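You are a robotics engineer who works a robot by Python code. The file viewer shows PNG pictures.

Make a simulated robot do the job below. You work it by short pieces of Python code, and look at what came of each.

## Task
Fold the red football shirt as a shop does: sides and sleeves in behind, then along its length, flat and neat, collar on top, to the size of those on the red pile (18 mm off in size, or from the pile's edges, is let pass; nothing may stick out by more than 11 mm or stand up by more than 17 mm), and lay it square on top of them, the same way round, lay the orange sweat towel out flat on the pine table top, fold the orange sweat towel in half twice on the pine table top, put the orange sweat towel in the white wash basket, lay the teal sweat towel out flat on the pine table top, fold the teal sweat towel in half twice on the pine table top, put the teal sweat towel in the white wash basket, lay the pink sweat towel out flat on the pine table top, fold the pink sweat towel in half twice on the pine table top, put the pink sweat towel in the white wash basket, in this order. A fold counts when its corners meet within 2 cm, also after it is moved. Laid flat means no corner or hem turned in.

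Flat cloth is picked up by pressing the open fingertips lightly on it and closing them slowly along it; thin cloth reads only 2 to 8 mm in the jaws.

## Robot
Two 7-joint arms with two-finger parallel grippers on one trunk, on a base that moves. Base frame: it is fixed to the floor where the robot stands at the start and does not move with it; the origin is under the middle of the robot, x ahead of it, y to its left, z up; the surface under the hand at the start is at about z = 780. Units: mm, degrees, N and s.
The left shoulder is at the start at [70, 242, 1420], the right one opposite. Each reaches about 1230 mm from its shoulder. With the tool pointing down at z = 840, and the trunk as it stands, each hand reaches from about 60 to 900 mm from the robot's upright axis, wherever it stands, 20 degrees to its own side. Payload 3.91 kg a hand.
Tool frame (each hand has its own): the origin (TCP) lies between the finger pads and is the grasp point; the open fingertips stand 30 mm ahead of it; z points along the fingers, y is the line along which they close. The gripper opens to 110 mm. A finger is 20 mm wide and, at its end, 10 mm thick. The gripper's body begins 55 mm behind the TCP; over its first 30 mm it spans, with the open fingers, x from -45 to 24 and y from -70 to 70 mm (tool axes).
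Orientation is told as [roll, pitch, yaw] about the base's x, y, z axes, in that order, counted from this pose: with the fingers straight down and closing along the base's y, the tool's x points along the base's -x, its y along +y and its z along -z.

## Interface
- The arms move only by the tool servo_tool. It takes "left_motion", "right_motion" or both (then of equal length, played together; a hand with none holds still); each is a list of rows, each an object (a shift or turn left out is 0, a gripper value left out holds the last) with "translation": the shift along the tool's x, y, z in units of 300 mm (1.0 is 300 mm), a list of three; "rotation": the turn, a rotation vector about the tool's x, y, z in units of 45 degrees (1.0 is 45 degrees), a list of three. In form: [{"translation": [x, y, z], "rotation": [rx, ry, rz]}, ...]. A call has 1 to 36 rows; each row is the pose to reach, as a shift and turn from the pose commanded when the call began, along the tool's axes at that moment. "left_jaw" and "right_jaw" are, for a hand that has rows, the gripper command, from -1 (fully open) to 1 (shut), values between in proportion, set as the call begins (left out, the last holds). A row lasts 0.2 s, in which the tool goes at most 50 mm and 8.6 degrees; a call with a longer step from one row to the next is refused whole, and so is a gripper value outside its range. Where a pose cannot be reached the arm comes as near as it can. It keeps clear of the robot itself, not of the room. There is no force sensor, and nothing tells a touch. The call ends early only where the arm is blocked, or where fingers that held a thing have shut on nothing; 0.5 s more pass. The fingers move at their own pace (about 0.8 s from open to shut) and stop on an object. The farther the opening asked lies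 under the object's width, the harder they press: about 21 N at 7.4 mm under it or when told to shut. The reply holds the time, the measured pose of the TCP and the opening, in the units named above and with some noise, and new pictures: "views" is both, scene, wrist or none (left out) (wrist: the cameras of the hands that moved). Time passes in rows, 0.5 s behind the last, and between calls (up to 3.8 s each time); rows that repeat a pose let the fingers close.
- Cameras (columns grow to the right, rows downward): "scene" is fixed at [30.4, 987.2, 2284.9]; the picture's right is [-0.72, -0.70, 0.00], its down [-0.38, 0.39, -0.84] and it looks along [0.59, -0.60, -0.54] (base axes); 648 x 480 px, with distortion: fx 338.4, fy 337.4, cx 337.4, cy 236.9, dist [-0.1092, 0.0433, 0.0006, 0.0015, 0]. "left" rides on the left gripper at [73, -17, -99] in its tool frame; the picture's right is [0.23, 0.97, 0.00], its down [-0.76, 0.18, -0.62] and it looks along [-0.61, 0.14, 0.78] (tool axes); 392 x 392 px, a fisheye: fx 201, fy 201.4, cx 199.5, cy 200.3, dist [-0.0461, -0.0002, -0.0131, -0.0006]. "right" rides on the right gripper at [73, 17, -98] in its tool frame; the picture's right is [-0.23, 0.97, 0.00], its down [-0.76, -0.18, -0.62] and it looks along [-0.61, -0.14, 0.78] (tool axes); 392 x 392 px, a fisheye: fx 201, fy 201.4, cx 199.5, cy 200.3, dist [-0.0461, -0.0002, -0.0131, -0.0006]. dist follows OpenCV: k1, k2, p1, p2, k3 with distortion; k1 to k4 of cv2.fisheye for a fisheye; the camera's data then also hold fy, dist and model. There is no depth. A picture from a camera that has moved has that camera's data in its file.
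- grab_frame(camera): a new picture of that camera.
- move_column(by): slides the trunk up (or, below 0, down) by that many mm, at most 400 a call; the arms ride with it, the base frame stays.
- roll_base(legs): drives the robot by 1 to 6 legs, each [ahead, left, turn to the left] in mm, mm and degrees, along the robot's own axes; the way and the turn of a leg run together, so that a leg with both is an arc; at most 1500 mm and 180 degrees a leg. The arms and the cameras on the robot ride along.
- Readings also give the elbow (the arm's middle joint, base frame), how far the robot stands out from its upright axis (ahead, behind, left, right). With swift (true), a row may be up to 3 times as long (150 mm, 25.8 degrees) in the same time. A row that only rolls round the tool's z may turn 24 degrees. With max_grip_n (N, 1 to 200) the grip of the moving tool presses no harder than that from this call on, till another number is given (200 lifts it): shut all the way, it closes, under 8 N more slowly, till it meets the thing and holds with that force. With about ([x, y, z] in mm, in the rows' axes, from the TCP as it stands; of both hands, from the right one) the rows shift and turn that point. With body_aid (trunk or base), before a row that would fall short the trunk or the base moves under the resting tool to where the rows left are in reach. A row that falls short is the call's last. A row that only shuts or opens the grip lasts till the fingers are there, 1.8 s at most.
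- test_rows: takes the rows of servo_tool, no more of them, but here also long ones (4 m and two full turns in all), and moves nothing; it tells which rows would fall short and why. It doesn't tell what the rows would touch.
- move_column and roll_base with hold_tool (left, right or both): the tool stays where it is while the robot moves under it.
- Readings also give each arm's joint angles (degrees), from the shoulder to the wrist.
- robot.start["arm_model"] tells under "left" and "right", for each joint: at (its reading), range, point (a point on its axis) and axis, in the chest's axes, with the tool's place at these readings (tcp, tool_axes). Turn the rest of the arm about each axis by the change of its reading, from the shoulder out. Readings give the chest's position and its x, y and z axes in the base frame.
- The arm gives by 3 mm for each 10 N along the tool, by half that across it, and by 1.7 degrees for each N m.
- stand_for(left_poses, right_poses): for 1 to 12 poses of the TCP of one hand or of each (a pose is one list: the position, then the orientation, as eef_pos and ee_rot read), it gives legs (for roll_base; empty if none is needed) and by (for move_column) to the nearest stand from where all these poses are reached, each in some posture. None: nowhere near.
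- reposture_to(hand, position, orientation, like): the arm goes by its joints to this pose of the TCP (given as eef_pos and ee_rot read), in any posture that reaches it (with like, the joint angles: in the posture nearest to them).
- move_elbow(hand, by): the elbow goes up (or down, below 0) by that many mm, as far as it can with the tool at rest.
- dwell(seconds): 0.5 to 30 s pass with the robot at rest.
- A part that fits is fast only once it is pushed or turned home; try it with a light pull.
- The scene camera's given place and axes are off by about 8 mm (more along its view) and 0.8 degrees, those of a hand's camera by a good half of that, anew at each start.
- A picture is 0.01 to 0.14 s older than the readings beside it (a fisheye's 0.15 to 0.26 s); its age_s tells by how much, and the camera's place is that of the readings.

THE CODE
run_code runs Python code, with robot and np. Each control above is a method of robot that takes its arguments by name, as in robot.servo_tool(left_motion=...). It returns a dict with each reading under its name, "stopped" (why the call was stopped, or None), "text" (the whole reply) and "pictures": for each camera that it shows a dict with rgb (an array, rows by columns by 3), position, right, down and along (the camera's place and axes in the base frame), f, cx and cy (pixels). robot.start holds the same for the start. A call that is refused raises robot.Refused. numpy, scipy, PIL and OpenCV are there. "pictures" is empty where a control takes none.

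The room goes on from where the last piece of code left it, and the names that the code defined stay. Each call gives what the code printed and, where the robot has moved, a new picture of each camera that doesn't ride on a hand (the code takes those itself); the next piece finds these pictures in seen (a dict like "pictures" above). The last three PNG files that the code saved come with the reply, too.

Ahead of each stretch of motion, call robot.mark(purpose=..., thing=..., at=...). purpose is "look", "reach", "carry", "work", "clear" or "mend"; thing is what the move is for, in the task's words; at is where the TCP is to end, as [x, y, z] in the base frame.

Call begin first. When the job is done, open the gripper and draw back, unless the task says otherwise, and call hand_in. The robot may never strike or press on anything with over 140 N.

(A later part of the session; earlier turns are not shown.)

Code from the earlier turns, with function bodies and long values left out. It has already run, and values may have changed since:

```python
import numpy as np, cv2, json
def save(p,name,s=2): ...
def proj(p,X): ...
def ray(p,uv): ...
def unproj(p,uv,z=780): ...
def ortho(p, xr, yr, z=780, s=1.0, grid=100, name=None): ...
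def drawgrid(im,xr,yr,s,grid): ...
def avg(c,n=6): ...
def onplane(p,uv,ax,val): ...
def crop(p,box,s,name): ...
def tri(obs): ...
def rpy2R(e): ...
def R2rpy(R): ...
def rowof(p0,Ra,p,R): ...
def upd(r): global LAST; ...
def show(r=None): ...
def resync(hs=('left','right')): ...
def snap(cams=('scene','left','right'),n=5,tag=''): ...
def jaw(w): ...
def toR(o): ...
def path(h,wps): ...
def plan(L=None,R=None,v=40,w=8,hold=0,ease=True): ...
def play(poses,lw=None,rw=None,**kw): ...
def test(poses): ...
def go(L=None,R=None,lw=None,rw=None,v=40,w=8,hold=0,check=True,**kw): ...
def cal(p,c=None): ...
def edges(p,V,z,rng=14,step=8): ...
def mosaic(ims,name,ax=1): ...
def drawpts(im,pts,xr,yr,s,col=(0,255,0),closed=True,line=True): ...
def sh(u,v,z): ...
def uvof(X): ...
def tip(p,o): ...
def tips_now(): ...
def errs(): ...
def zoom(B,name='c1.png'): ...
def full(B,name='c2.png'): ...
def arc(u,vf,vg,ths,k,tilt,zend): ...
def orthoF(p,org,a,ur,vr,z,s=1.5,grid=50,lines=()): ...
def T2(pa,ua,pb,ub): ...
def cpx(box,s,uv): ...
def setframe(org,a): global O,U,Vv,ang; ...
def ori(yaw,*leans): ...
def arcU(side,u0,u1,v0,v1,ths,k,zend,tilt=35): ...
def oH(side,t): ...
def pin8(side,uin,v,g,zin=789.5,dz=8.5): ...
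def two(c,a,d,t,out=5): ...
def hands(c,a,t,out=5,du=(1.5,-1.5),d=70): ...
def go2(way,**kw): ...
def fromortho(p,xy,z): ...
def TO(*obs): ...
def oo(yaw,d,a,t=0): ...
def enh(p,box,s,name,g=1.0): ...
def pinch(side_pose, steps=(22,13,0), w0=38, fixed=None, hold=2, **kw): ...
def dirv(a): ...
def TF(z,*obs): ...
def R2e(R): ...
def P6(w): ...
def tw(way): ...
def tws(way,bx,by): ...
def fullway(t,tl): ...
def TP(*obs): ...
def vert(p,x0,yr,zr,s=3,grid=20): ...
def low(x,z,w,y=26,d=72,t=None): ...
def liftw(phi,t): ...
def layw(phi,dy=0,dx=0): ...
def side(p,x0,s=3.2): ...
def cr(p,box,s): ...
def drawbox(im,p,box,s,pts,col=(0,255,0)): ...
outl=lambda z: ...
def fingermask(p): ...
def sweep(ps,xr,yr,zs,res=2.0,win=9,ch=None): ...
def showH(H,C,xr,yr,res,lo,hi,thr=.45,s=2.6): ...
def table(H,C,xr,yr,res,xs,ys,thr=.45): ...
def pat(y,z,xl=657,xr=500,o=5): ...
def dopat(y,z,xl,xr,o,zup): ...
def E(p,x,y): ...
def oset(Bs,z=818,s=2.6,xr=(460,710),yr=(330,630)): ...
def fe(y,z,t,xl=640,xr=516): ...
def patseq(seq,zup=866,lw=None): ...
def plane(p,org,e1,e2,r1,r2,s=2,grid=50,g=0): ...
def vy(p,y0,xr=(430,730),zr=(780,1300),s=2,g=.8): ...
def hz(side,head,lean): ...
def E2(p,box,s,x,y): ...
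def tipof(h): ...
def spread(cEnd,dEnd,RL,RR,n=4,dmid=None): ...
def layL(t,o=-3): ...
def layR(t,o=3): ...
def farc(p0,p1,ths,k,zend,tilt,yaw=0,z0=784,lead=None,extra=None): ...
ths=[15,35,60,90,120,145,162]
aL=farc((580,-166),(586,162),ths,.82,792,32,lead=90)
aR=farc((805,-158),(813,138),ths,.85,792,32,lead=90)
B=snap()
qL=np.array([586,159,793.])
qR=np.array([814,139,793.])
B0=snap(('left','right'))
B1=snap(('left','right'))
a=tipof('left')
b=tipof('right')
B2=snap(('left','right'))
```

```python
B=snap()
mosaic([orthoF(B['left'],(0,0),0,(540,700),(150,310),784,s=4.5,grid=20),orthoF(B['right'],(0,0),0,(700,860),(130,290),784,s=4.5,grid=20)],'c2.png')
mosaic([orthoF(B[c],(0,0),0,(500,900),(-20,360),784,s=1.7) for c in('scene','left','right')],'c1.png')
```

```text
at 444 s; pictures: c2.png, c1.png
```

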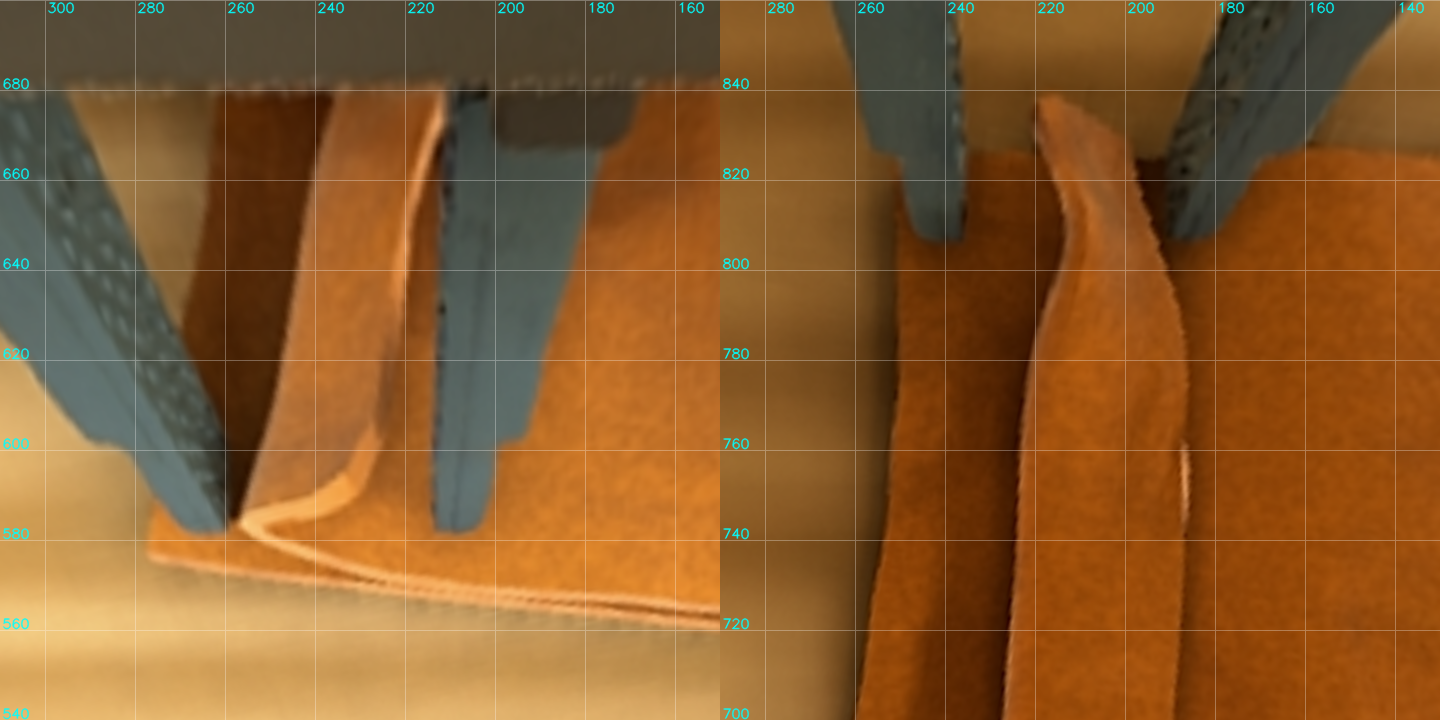

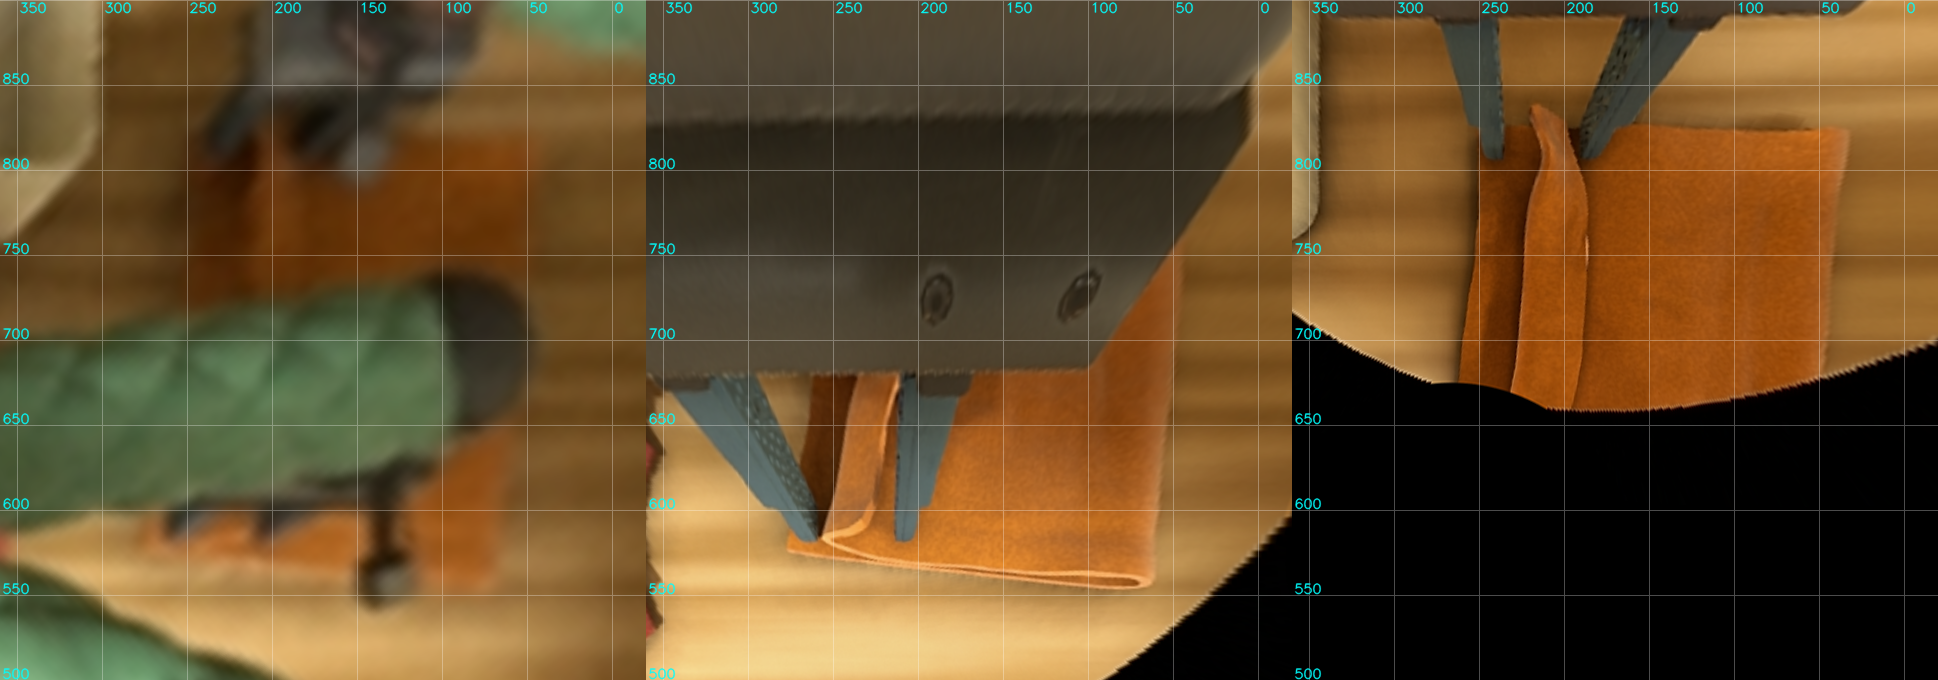

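View /workdir/runs/start0/c2.png

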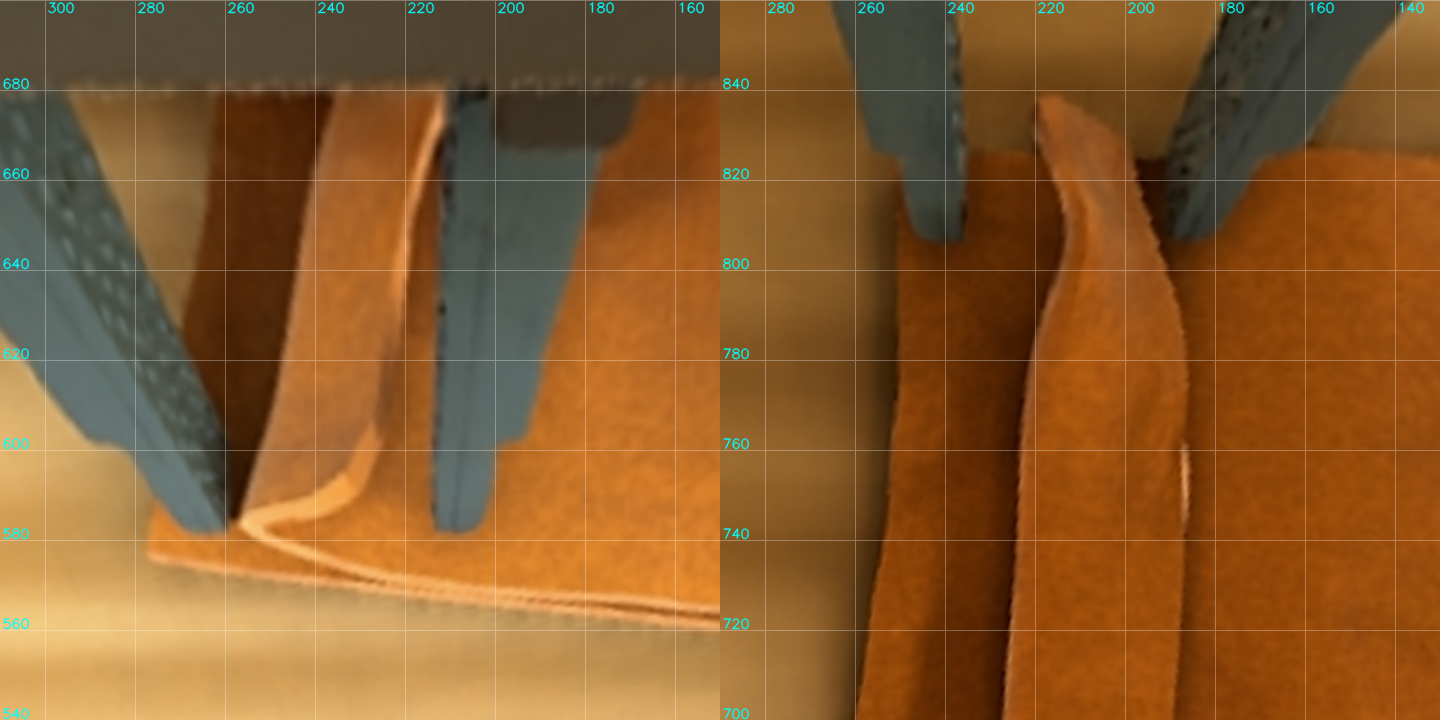

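```python
def spreadf(side_pose,w0,steps,hold=1):
    """side_pose {hand:(centre tip xyz at w0, R, dir of the moving finger)}: the other finger stays"""
    for wv in steps:
        a={}
        for h,(p,R,d) in side_pose.items():
            ax=R[:,1]*np.sign(R[:,1]@d)
            a['L' if h=='left' else 'R']=[tip(np.array(p,float)+ax*(wv-w0)/2,R)]; a['lw' if h=='left' else 'rw']=wv
        r=go(hold=hold,check=False,**a)
    return r
Rs=ori(0,(-90,5))
sL=np.array([598,194,785.]); sR=np.array([802,162,785.])
a=tipof('left'); b=tipof('right')
robot.mark(purpose='work',thing='orange sweat towel: turn the hem out',at=[598,194,815])
go(L=[tip(a+[0,-2,30],ori(0))],R=[tip(b+[0,-2,30],ori(0))],v=30)
go(L=[tip(sL+[0,3,30],Rs),tip(sL+[0,0,12],Rs),tip(sL,Rs)],R=[tip(sR+[0,3,30],Rs),tip(sR+[0,0,12],Rs),tip(sR,Rs)],lw=15,rw=15,v=25)
B0=snap(('left','right'))
spreadf({'left':(sL,Rs,dirv(90)),'right':(sR,Rs,dirv(90))},15,(40,65,90)); show()
B1=snap(('left','right'))
mosaic([np.concatenate([enh(b[h],(70,40,330,240),3,None,g=.6) for h in('left','right')],1) for b in(B0,B1)],'c1.png',0)
```

```text
left [597.8, 229.5, 819.3] [4.2, -0.2, -0.1] w 89.4 cmd [598.  228.7 818.2] [5. 0. 0.] elb [433.0, 653.0, 1195.0] q [64.5, 54.6, -103.0, 122.7, 55.9, -75.1, 74.9]
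right [802.0, 196.4, 820.2] [4.4, -0.2, -0.1] w 89.6 cmd [802.  196.7 818.2] [5. 0. 0.] elb [613.0, -284.0, 1083.0] q [60.1, 7.5, -85.7, 78.8, 61.6, -79.8, 72.4]
t 449.2 stopped None base [67.3, -14.4, 0.9] chest [79.2, -11.3, 1349.3]
at 449 s; pictures: scene, c1.png
```

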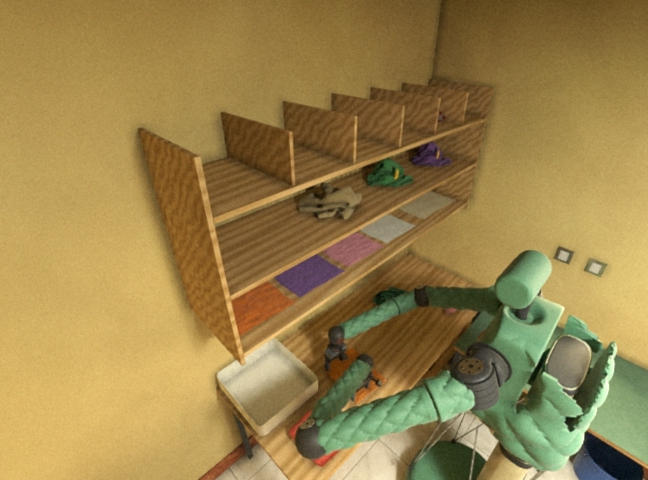

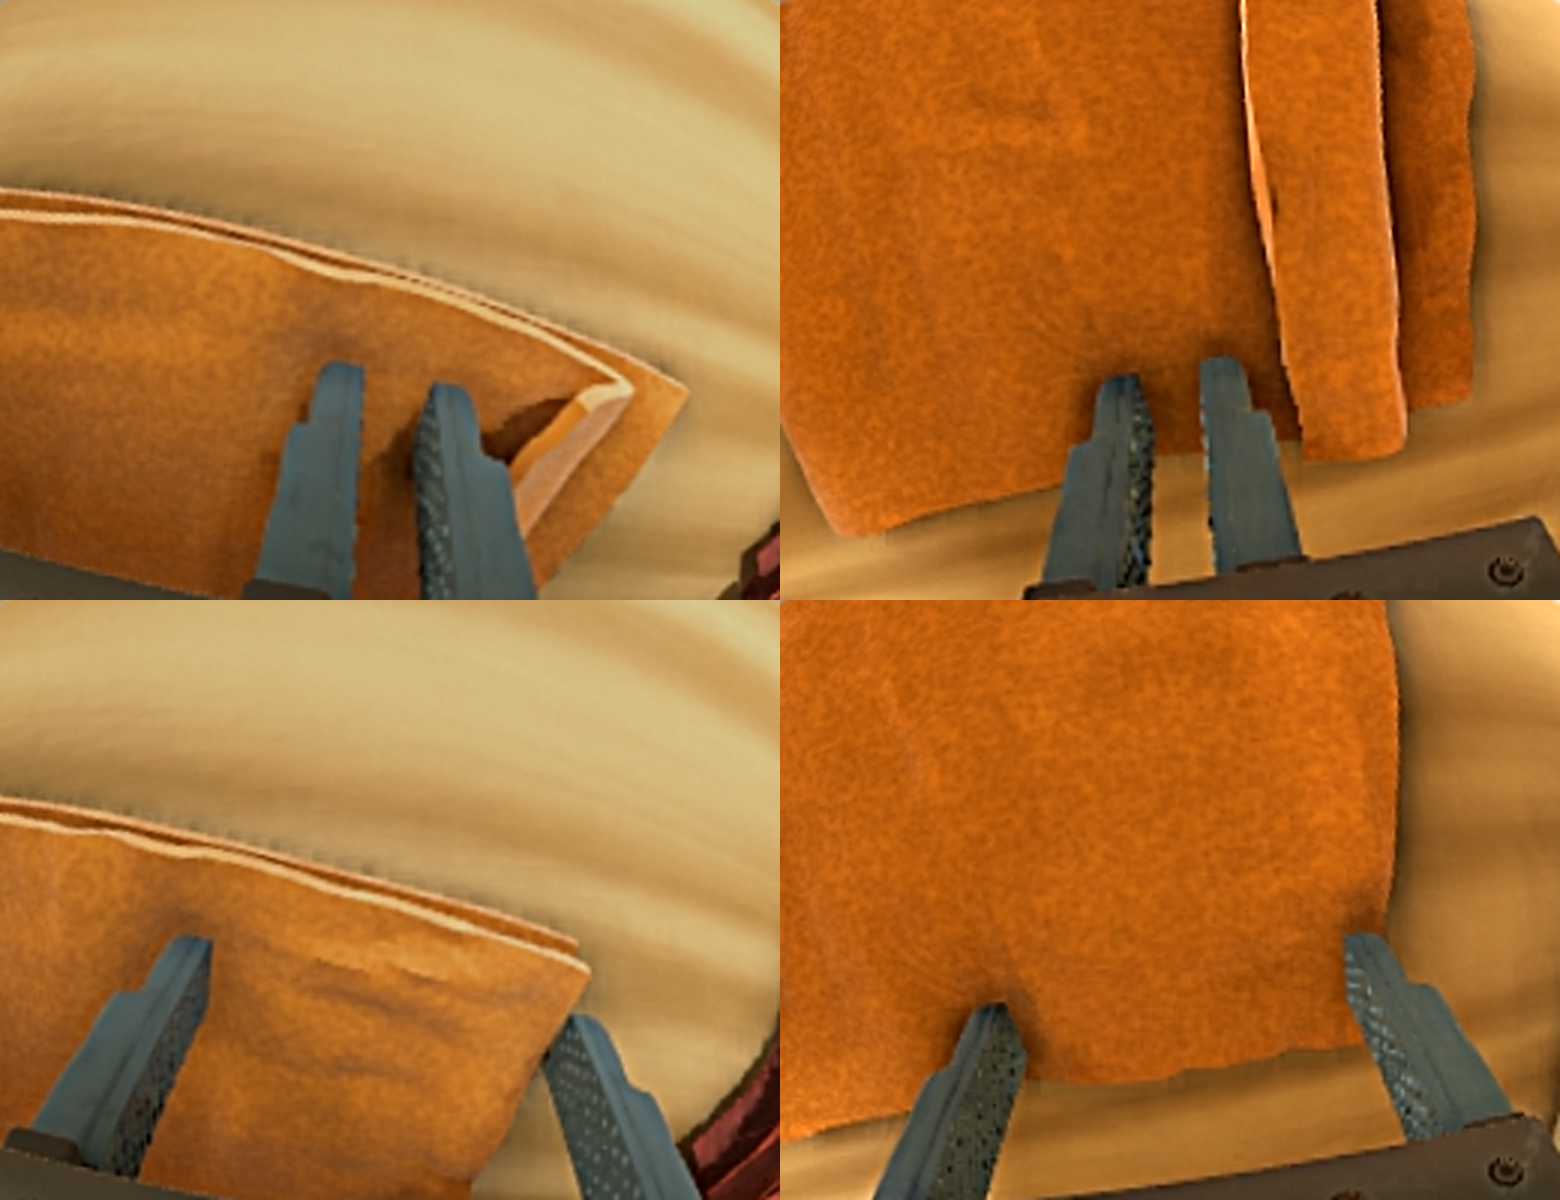

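```python
robot.mark(purpose='reach',thing='orange sweat towel: corners of the far edge',at=[800,238,815])
a=tipof('left'); b=tipof('right')
go(L=[tip(a+[0,0,25],ori(0)),tip((620,225,880),ori(-25))],R=[tip(b+[0,0,25],ori(0)),tip((810,130,880),ori(25))],v=40,w=8.4)
B1=snap()
go(L=[tip((720,230,875),ori(-65)),tip((795,236,845),ori(-90))],R=[tip((805,65,875),ori(65)),tip((795,50,845),ori(90))],lw=42,rw=42,v=45,w=8.4); show()
B2=snap()
mosaic([orthoF(b[c],(0,0),0,(520,870),(0,320),787,s=1.6) for b,c in((B1,'left'),(B1,'right'),(B2,'left'),(B2,'right'))],'c2.png')
mosaic([orthoF(B2['left'],(0,0),0,(720,860),(160,300),787,s=5,grid=20),orthoF(B2['right'],(0,0),0,(720,860),(0,140),787,s=5,grid=20)],'c1.png')
```

```text
left [794.6, 237.6, 874.9] [0.0, -0.3, -89.8] w 42.1 cmd [795. 236. 875.] [  0.   0. -90.] elb [507.0, 610.0, 1260.0] q [78.0, 47.8, -104.7, 103.1, 75.5, -68.7, -31.6]
right [794.7, 49.5, 876.0] [-0.1, 0.0, 89.8] w 42.4 cmd [795.  50. 875.] [ 0.  0. 90.] elb [629.0, -418.0, 1177.0] q [70.7, 22.0, -95.0, 94.4, 70.3, -79.3, -13.9]
t 452.9 stopped None base [67.3, -14.4, 0.9] chest [82.1, -12.8, 1349.3]
at 453 s; pictures: scene, c1.png
```

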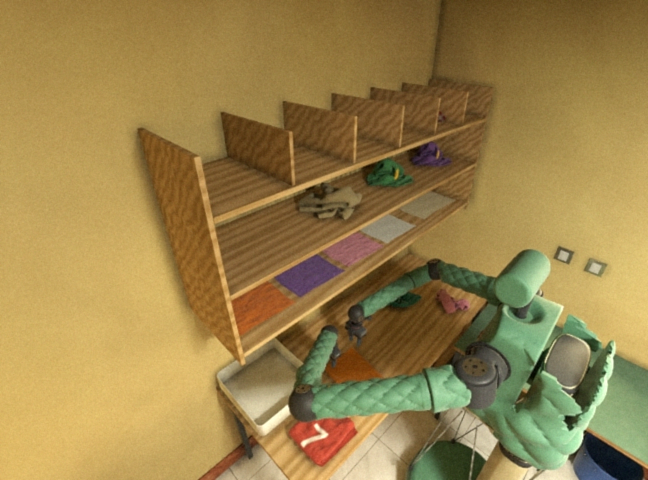

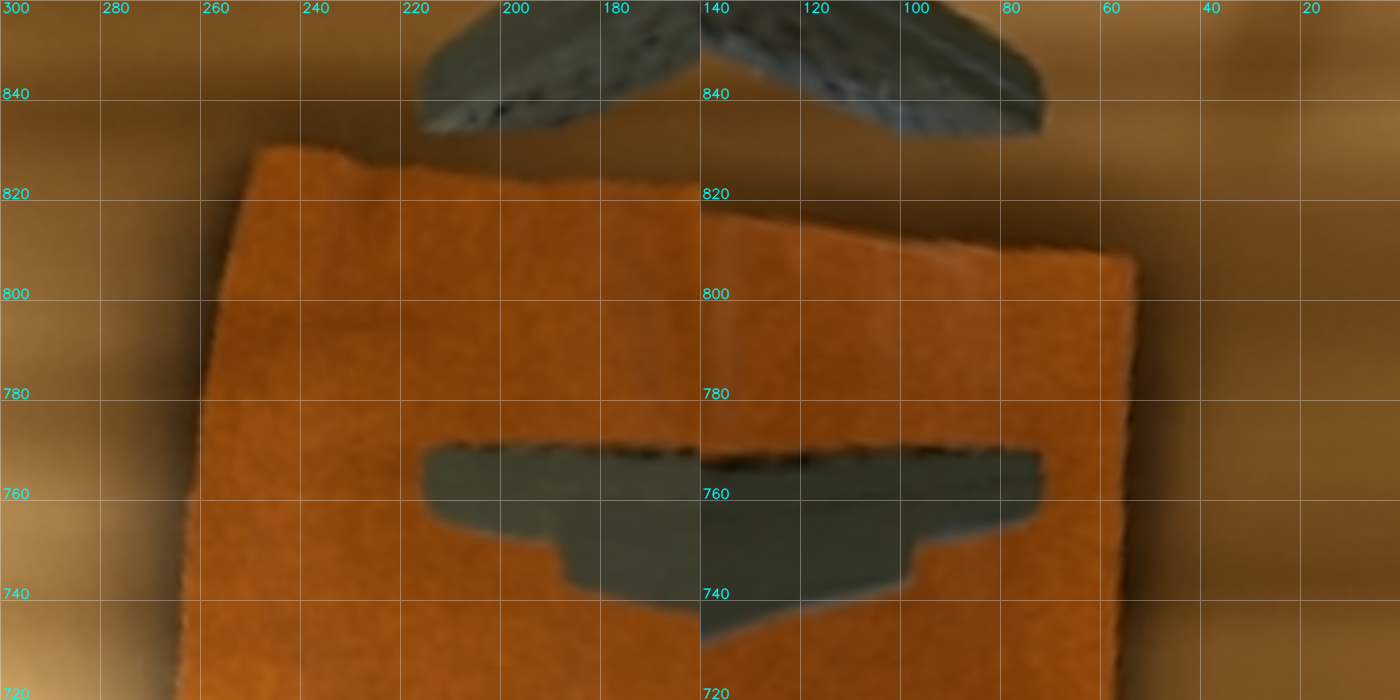

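View /workdir/runs/start0/c2.png

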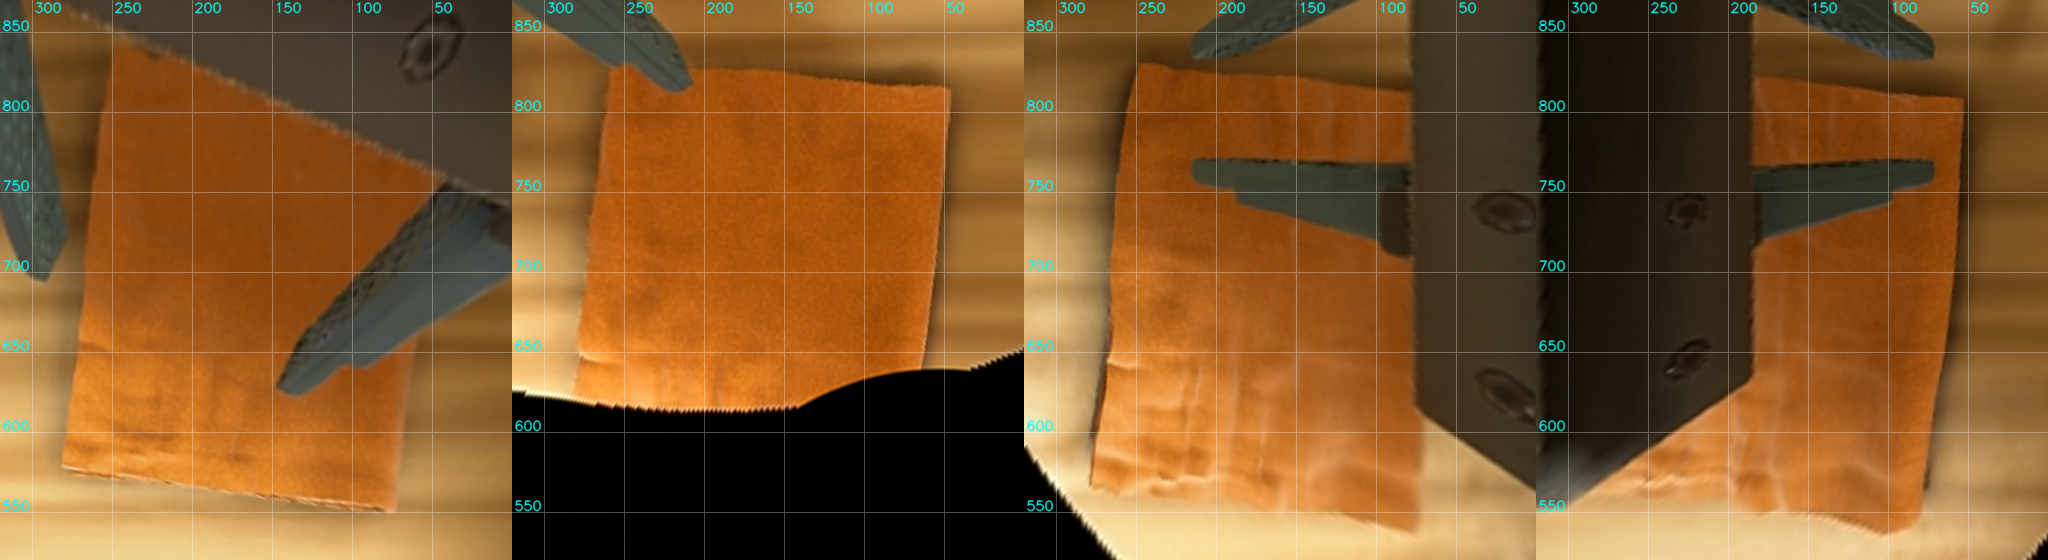

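```python
a2=-5.8; e1=dirv(a2); e2=dirv(a2+90)
RL=ori(a2-90); RR=ori(a2+90)
pL=np.array([829,251,782.])-28*e1-13*e2; pR=np.array([810,51,782.])-28*e1+14*e2
go(L=[tip(pL+[0,0,22],RL),tip(pL,RL)],R=[tip(pR+[0,0,22],RR),tip(pR,RR)],lw=44,rw=44,v=30)
B0=snap(('left','right'))
pinch({'left':(pL,RL),'right':(pR,RR)},steps=(28,16,0),w0=44,fixed={'left':-e1,'right':-e1}); show()
B1=snap(('left','right'))
mosaic([np.concatenate([enh(b[h],(110,90,290,240),4,None,g=.6) for h in('left','right')],1) for b in(B0,B1)],'c1.png',0)
```

```text
left [781.7, 243.3, 815.9] [0.2, -0.6, -95.6] w 5.7 cmd [779.9 242.9 812. ] [  0.    0.  -95.8] elb [506.0, 605.0, 1235.0] q [74.6, 47.0, -106.9, 100.6, 72.7, -64.1, -37.3]
right [764.6, 69.8, 816.6] [-0.3, 0.0, 84.1] w 8.6 cmd [763.7  69.8 812. ] [ 0.   0.  84.2] elb [620.0, -398.0, 1138.0] q [66.5, 19.7, -96.7, 92.8, 65.8, -77.0, -6.0]
t 457.6 stopped None base [67.3, -14.4, 0.9] chest [79.7, -13.5, 1349.6]
at 458 s; pictures: scene, c1.png
```

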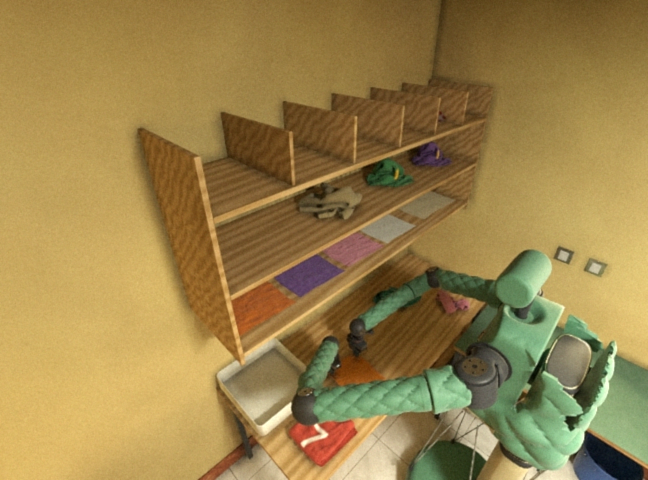

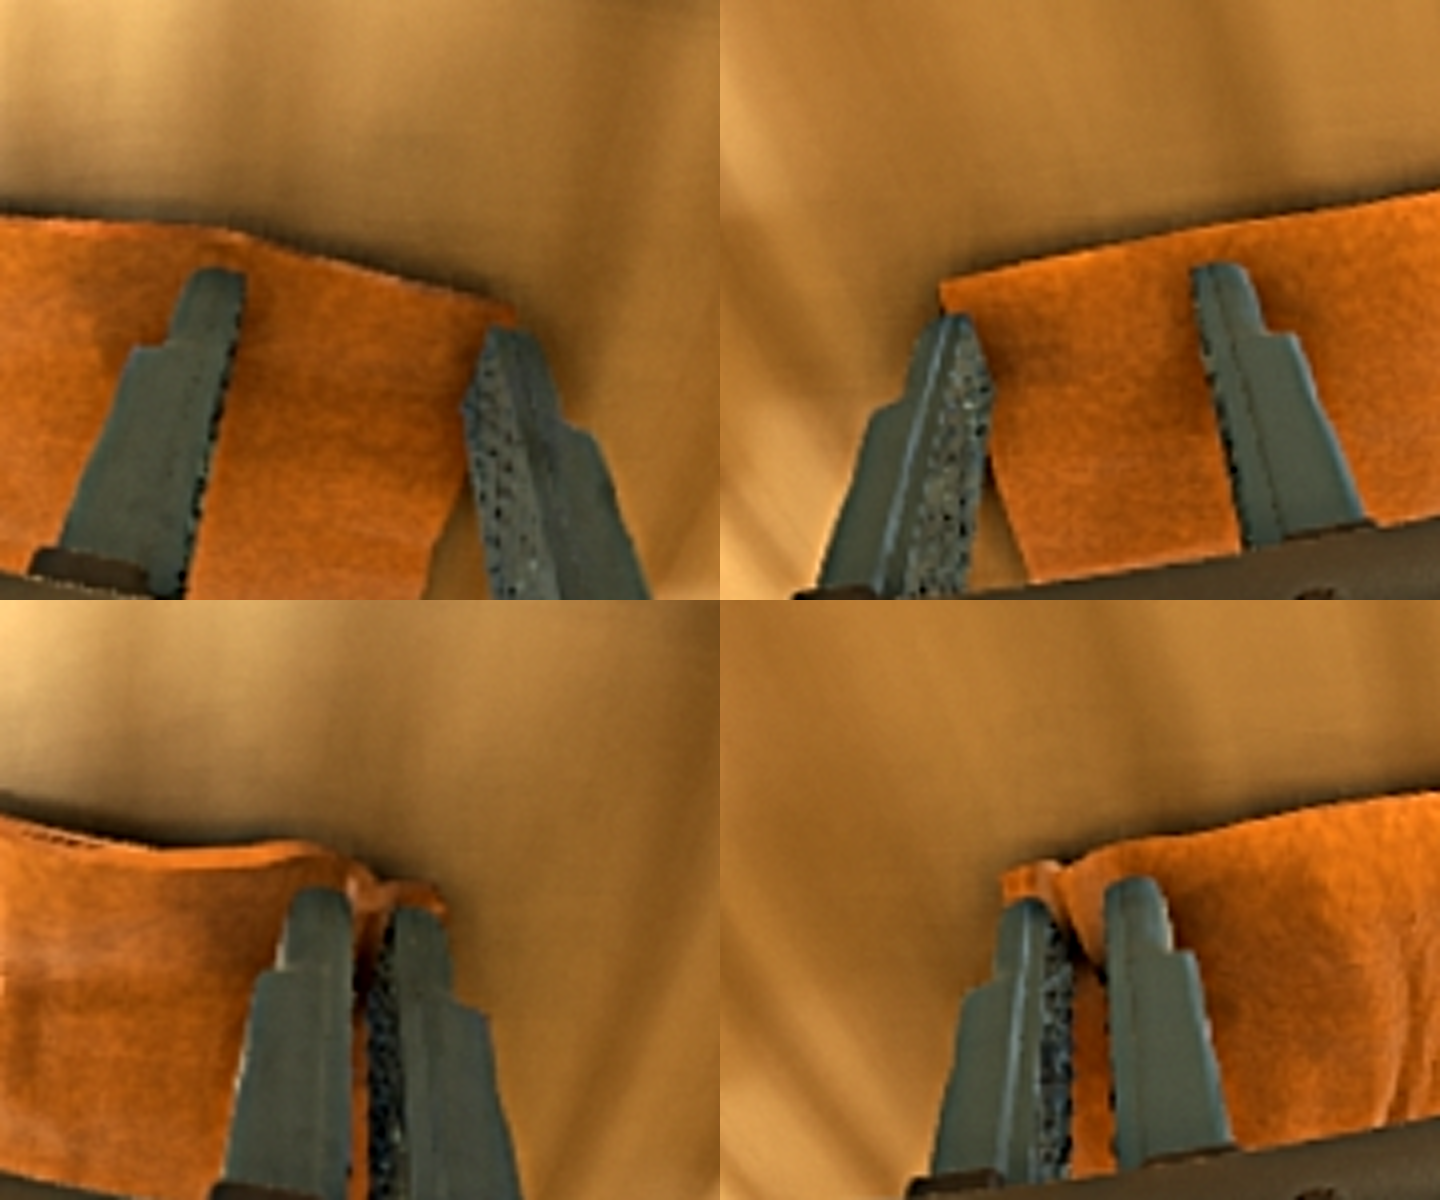

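```python
gL0=tipof('left'); gR0=tipof('right')
gL1=np.array([576,278,0.])+48*e1-13*e2; gR1=np.array([553,74,0.])+48*e1+14*e2
def arc2(ths,k=.88,zend=804,tilt=32): return farc(gL0,gL1,ths,k,zend,tilt,yaw=a2-90,z0=787,lead=a2+180),farc(gR0,gR1,ths,k,zend,tilt,yaw=a2+90,z0=787,lead=a2+180)
robot.mark(purpose='work',thing='orange sweat towel: second fold',at=[607,262,830])
L_,R_=arc2([20,45]); go(L=L_,R=R_,v=25); show()
B=snap(('left','right'))
mosaic([enh(B[h],(70,40,330,240),3,None,g=.6) for h in('left','right')],'c1.png')
```

```text
left [755.4, 246.9, 870.5] [1.2, -0.2, -95.7] w 4.9 cmd [756.3 245.5 870.5] [  1.1   0.  -95.8] elb [487.0, 629.9, 1264.0] q [78.3, 50.8, -106.8, 108.4, 72.2, -67.2, -34.1]
right [739.4, 71.3, 872.8] [-1.0, -0.1, 84.1] w 8.4 cmd [739.4  71.8 871.7] [-1.1  0.  84.2] elb [626.0, -413.0, 1163.0] q [69.3, 21.4, -95.7, 100.2, 66.9, -80.5, -1.5]
t 459.3 stopped None base [67.3, -14.4, 0.9] chest [81.1, -12.5, 1348.5]
at 459 s; pictures: scene, c1.png
```

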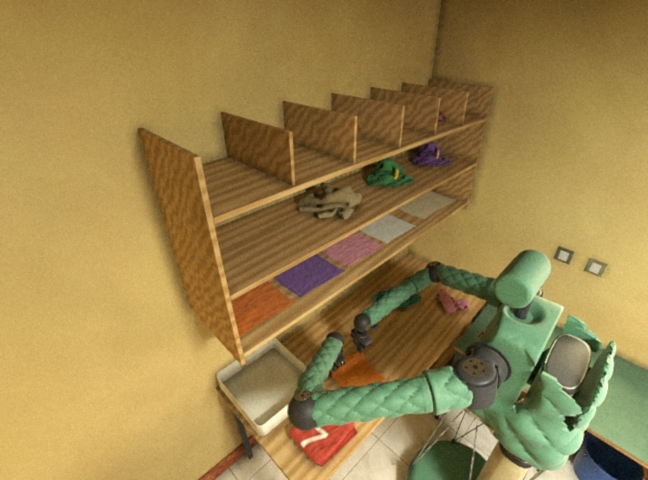

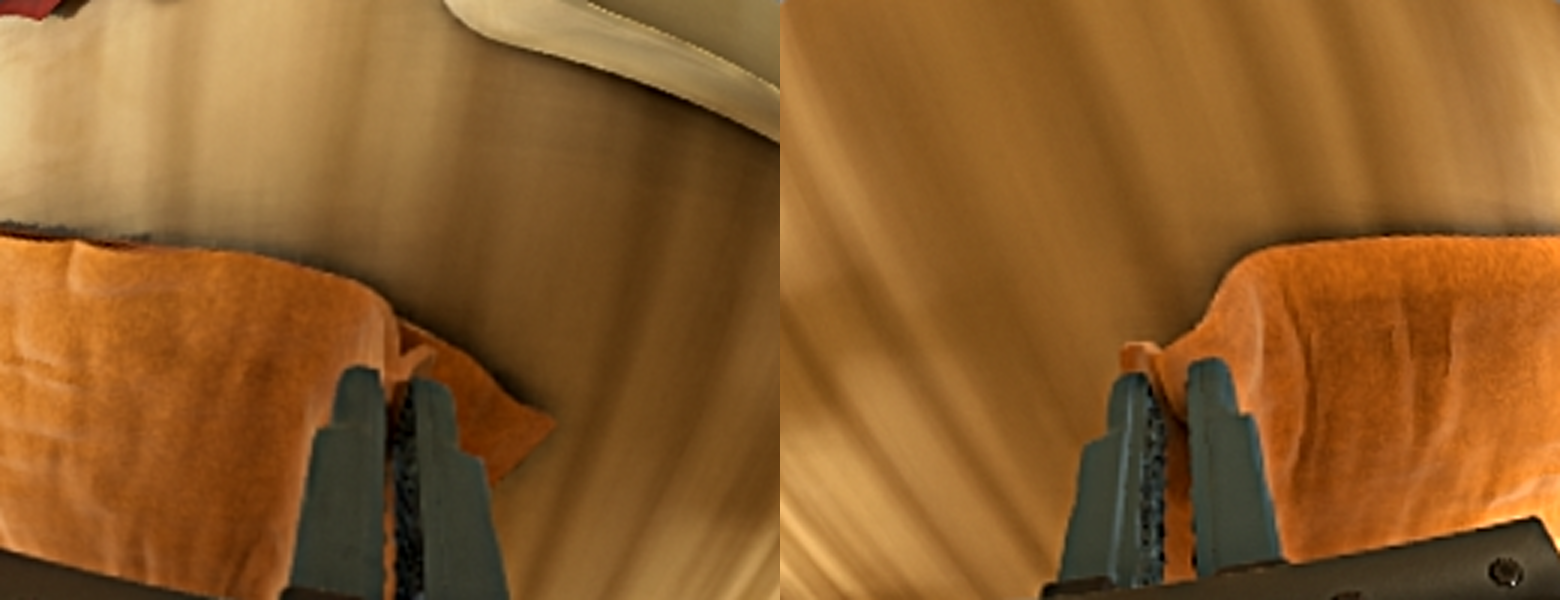

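```python
mosaic([orthoF(B['left'],(0,0),0,(700,860),(160,320),783,s=4.5,grid=20),orthoF(B['right'],(0,0),0,(700,860),(0,160),783,s=4.5,grid=20)],'c1.png')
```

```text
at 459 s; pictures: c1.png
```

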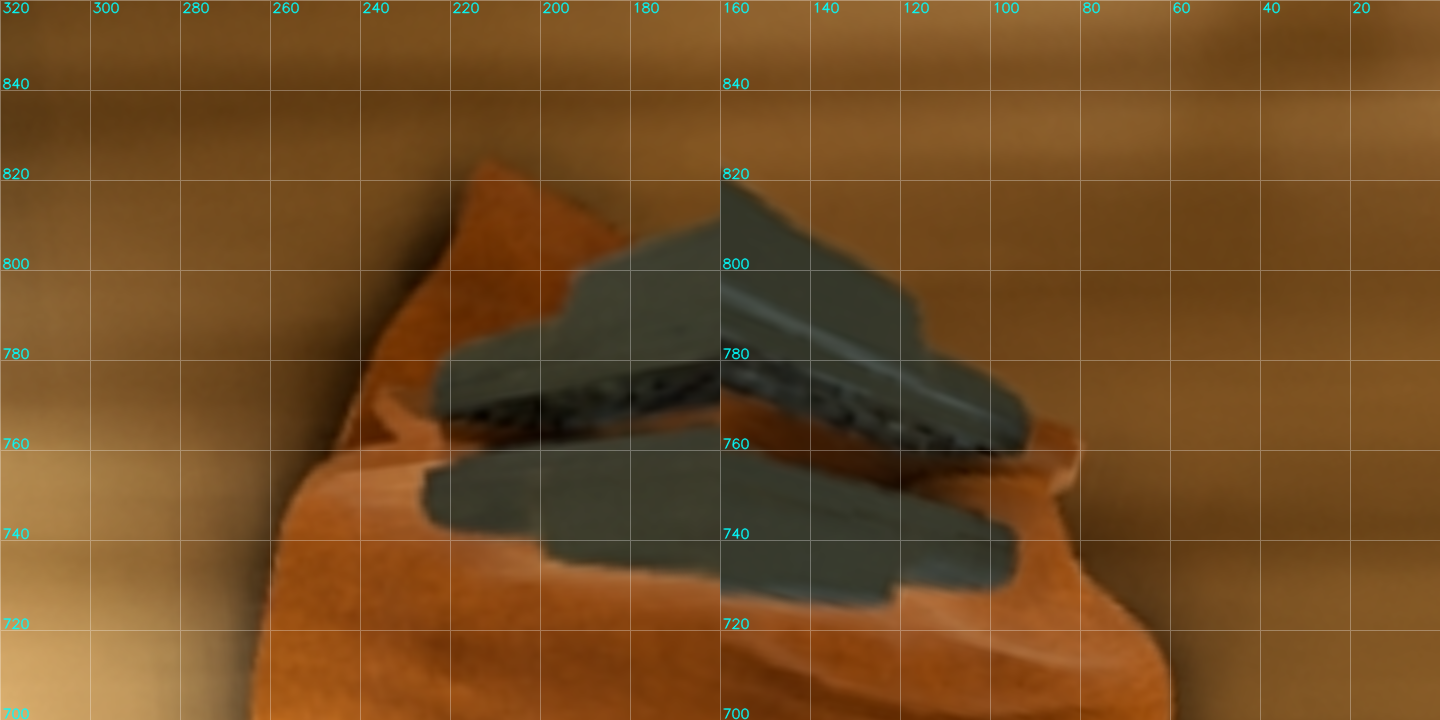

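```python
robot.mark(purpose='mend',thing='orange sweat towel: lower ply missed',at=[780,243,822])
L_,R_=arc2([20]); go(L=L_+[tip(gL0+[0,0,10],RL)],R=R_+[tip(gR0+[0,0,6],RR)],v=25); show()
B=snap(('left','right'))
mosaic([orthoF(B['left'],(0,0),0,(700,860),(160,320),783,s=4.5,grid=20),orthoF(B['right'],(0,0),0,(700,860),(0,160),783,s=4.5,grid=20)],'c1.png')
```

```text
left [779.5, 244.0, 823.6] [0.4, -0.3, -95.8] w 4.9 cmd [779.9 242.9 822. ] [  0.    0.  -95.8] elb [504.0, 608.0, 1238.0] q [75.0, 47.5, -106.6, 101.8, 72.4, -64.9, -36.9]
right [763.2, 69.4, 819.2] [-0.2, 0.1, 84.1] w 8.4 cmd [763.7  69.8 818. ] [ 0.   0.  84.2] elb [620.0, -400.0, 1138.0] q [66.5, 19.9, -96.4, 93.4, 65.9, -77.5, -5.8]
t 460.7 stopped None base [67.3, -14.4, 0.9] chest [80.7, -12.8, 1348.6]
at 461 s; pictures: scene, c1.png
```

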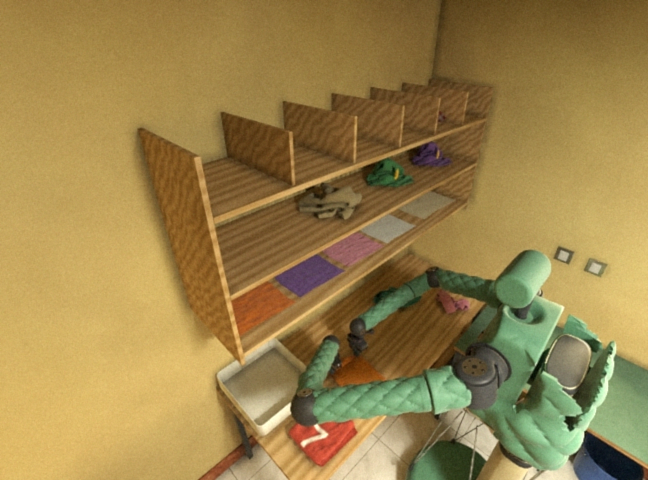

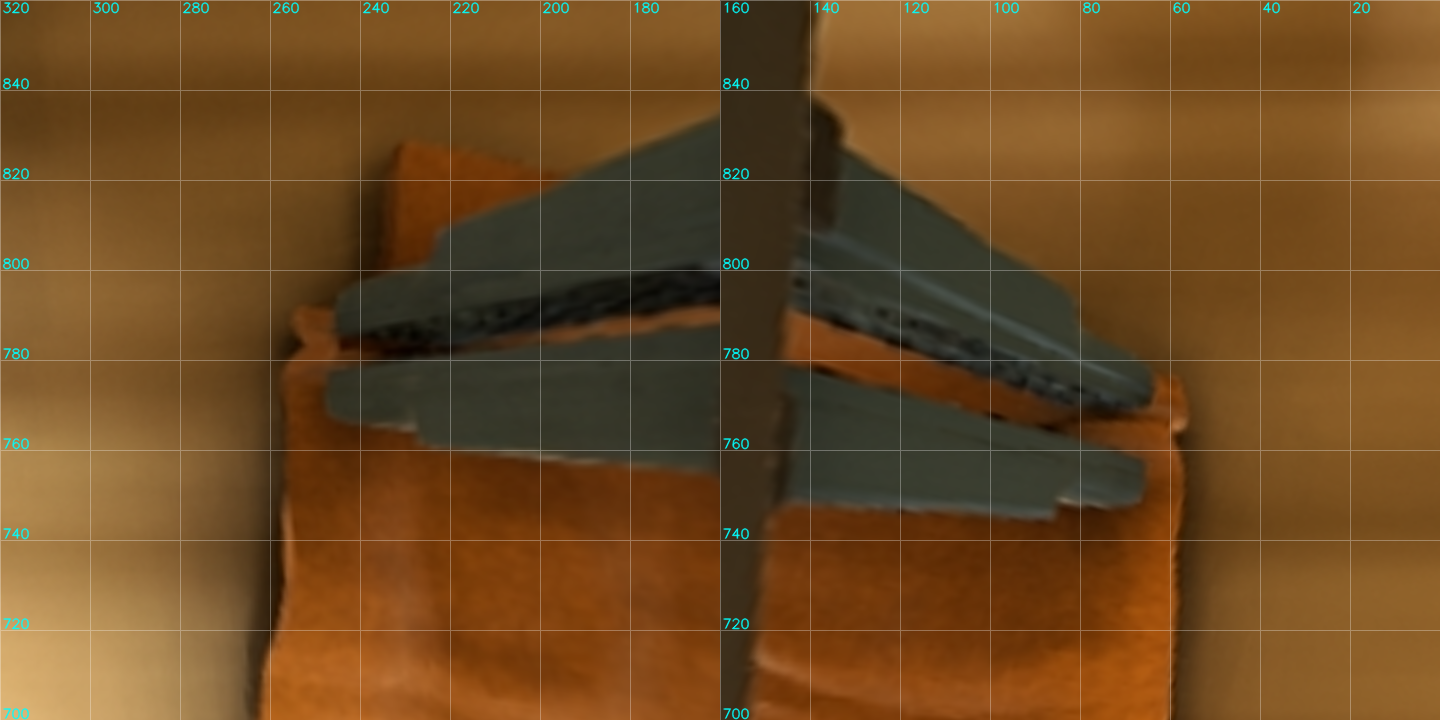

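```python
g=gL0.copy()
go(L=[tip(g-9*e2+[0,0,20],RL),tip(g-19*e2+[0,0,14],RL),tip(g-19*e2+[0,0,2],RL)],v=14)
go(L=[tip(g-1*e2+[0,0,2],RL)],v=10)
B0=snap(('left',))
spreadf({'left':(g-1*e2+[0,0,5],RL,e1)},5,(25,50))
p=tipof('left')
go(L=[tip(p+[0,0,18],RL),tip(p-10*e1-5*e2+[0,0,24],RL)],lw=52,v=20); show()
B1=snap(('left',))
mosaic([orthoF(b['left'],(0,0),0,(700,860),(160,320),786,s=4.5,grid=20) for b in(B0,B1)],'c1.png')
```

```text
left [791.5, 236.7, 840.7] [0.1, -0.2, -95.6] w 52.7 cmd [791.8 235.7 841. ] [  0.    0.  -95.8] elb [512.0, 603.0, 1247.0] q [76.6, 46.7, -106.6, 101.4, 74.2, -66.1, -37.1]
right [763.4, 69.4, 818.7] [-0.1, 0.1, 84.1] w 8.4 cmd [763.7  69.8 818. ] [ 0.   0.  84.2] elb [620.0, -400.0, 1138.0] q [66.5, 20.0, -96.4, 93.4, 65.9, -77.5, -5.8]
t 465.4 stopped None base [67.3, -14.4, 0.9] chest [81.6, -12.6, 1348.5]
at 465 s; pictures: scene, c1.png
```

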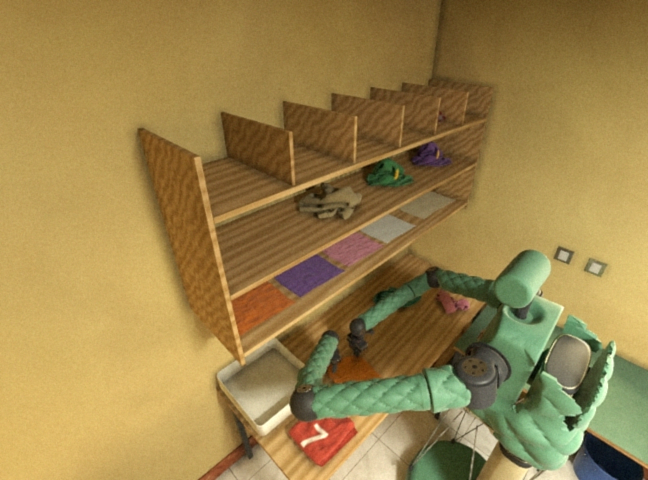

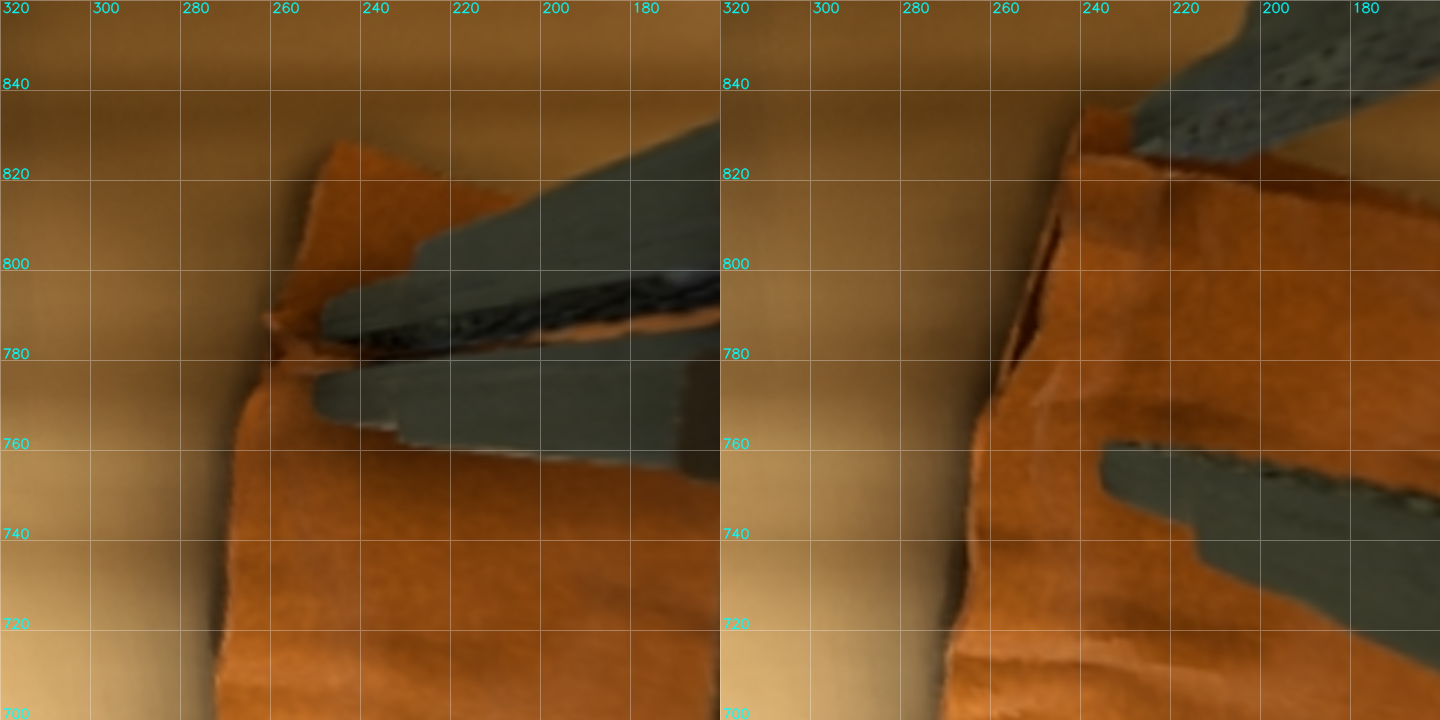

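```python
RL2=ori(-102); pL=np.array([789.5,234.5,782.])
go(L=[tip(pL+[0,0,14],RL2),tip(pL,RL2)],v=20)
pinch({'left':(pL,RL2)},steps=(36,24,14,0),w0=52,fixed={'left':dirv(168)}); show()
B0=snap(('left',))
gL0=tipof('left'); print(gL0)
gL1=np.array([576,278,0.])+64*e1-16*e2
robot.mark(purpose='work',thing='orange sweat towel: second fold',at=[620,258,830])
L_,R_=arc2([20,45]); go(L=L_,R=R_,v=25); show()
B=snap(('left','right'))
mosaic([enh(b['left'],(70,40,330,240),3,None,g=.6) for b in(B0,B)],'c1.png')
```

```text
left [766.6, 240.1, 816.1] [0.6, -0.5, -101.9] w 8.9 cmd [766.  239.5 812. ] [   0.    0. -102.] elb [503.0, 609.0, 1239.0] q [75.4, 47.6, -108.4, 103.0, 71.6, -63.5, -41.4]
right [763.1, 69.5, 819.0] [-0.2, 0.1, 84.1] w 8.4 cmd [763.7  69.8 818. ] [ 0.   0.  84.2] elb [620.0, -399.0, 1138.0] q [66.5, 19.9, -96.4, 93.3, 65.9, -77.4, -5.8]
t 470.1 stopped None base [67.3, -14.4, 0.9] chest [80.6, -13.0, 1348.8]
[766.02445758 239.48988058 782.        ]
left [746.4, 242.7, 860.9] [0.9, -0.4, -95.9] w 8.6 cmd [746.7 241.9 861.4] [  1.1   0.  -95.8] elb [486.0, 630.0, 1257.0] q [77.2, 50.8, -106.8, 108.9, 71.4, -66.9, -33.6]
right [739.7, 71.5, 872.0] [-0.9, 0.0, 84.1] w 8.4 cmd [739.4  71.8 871.7] [-1.1  0.  84.2] elb [626.0, -413.0, 1161.0] q [69.1, 21.4, -95.4, 100.1, 66.8, -80.7, -1.6]
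t 471.5 stopped None base [67.3, -14.4, 0.9] chest [81.7, -12.5, 1348.7]
at 472 s; pictures: scene, c1.png
```

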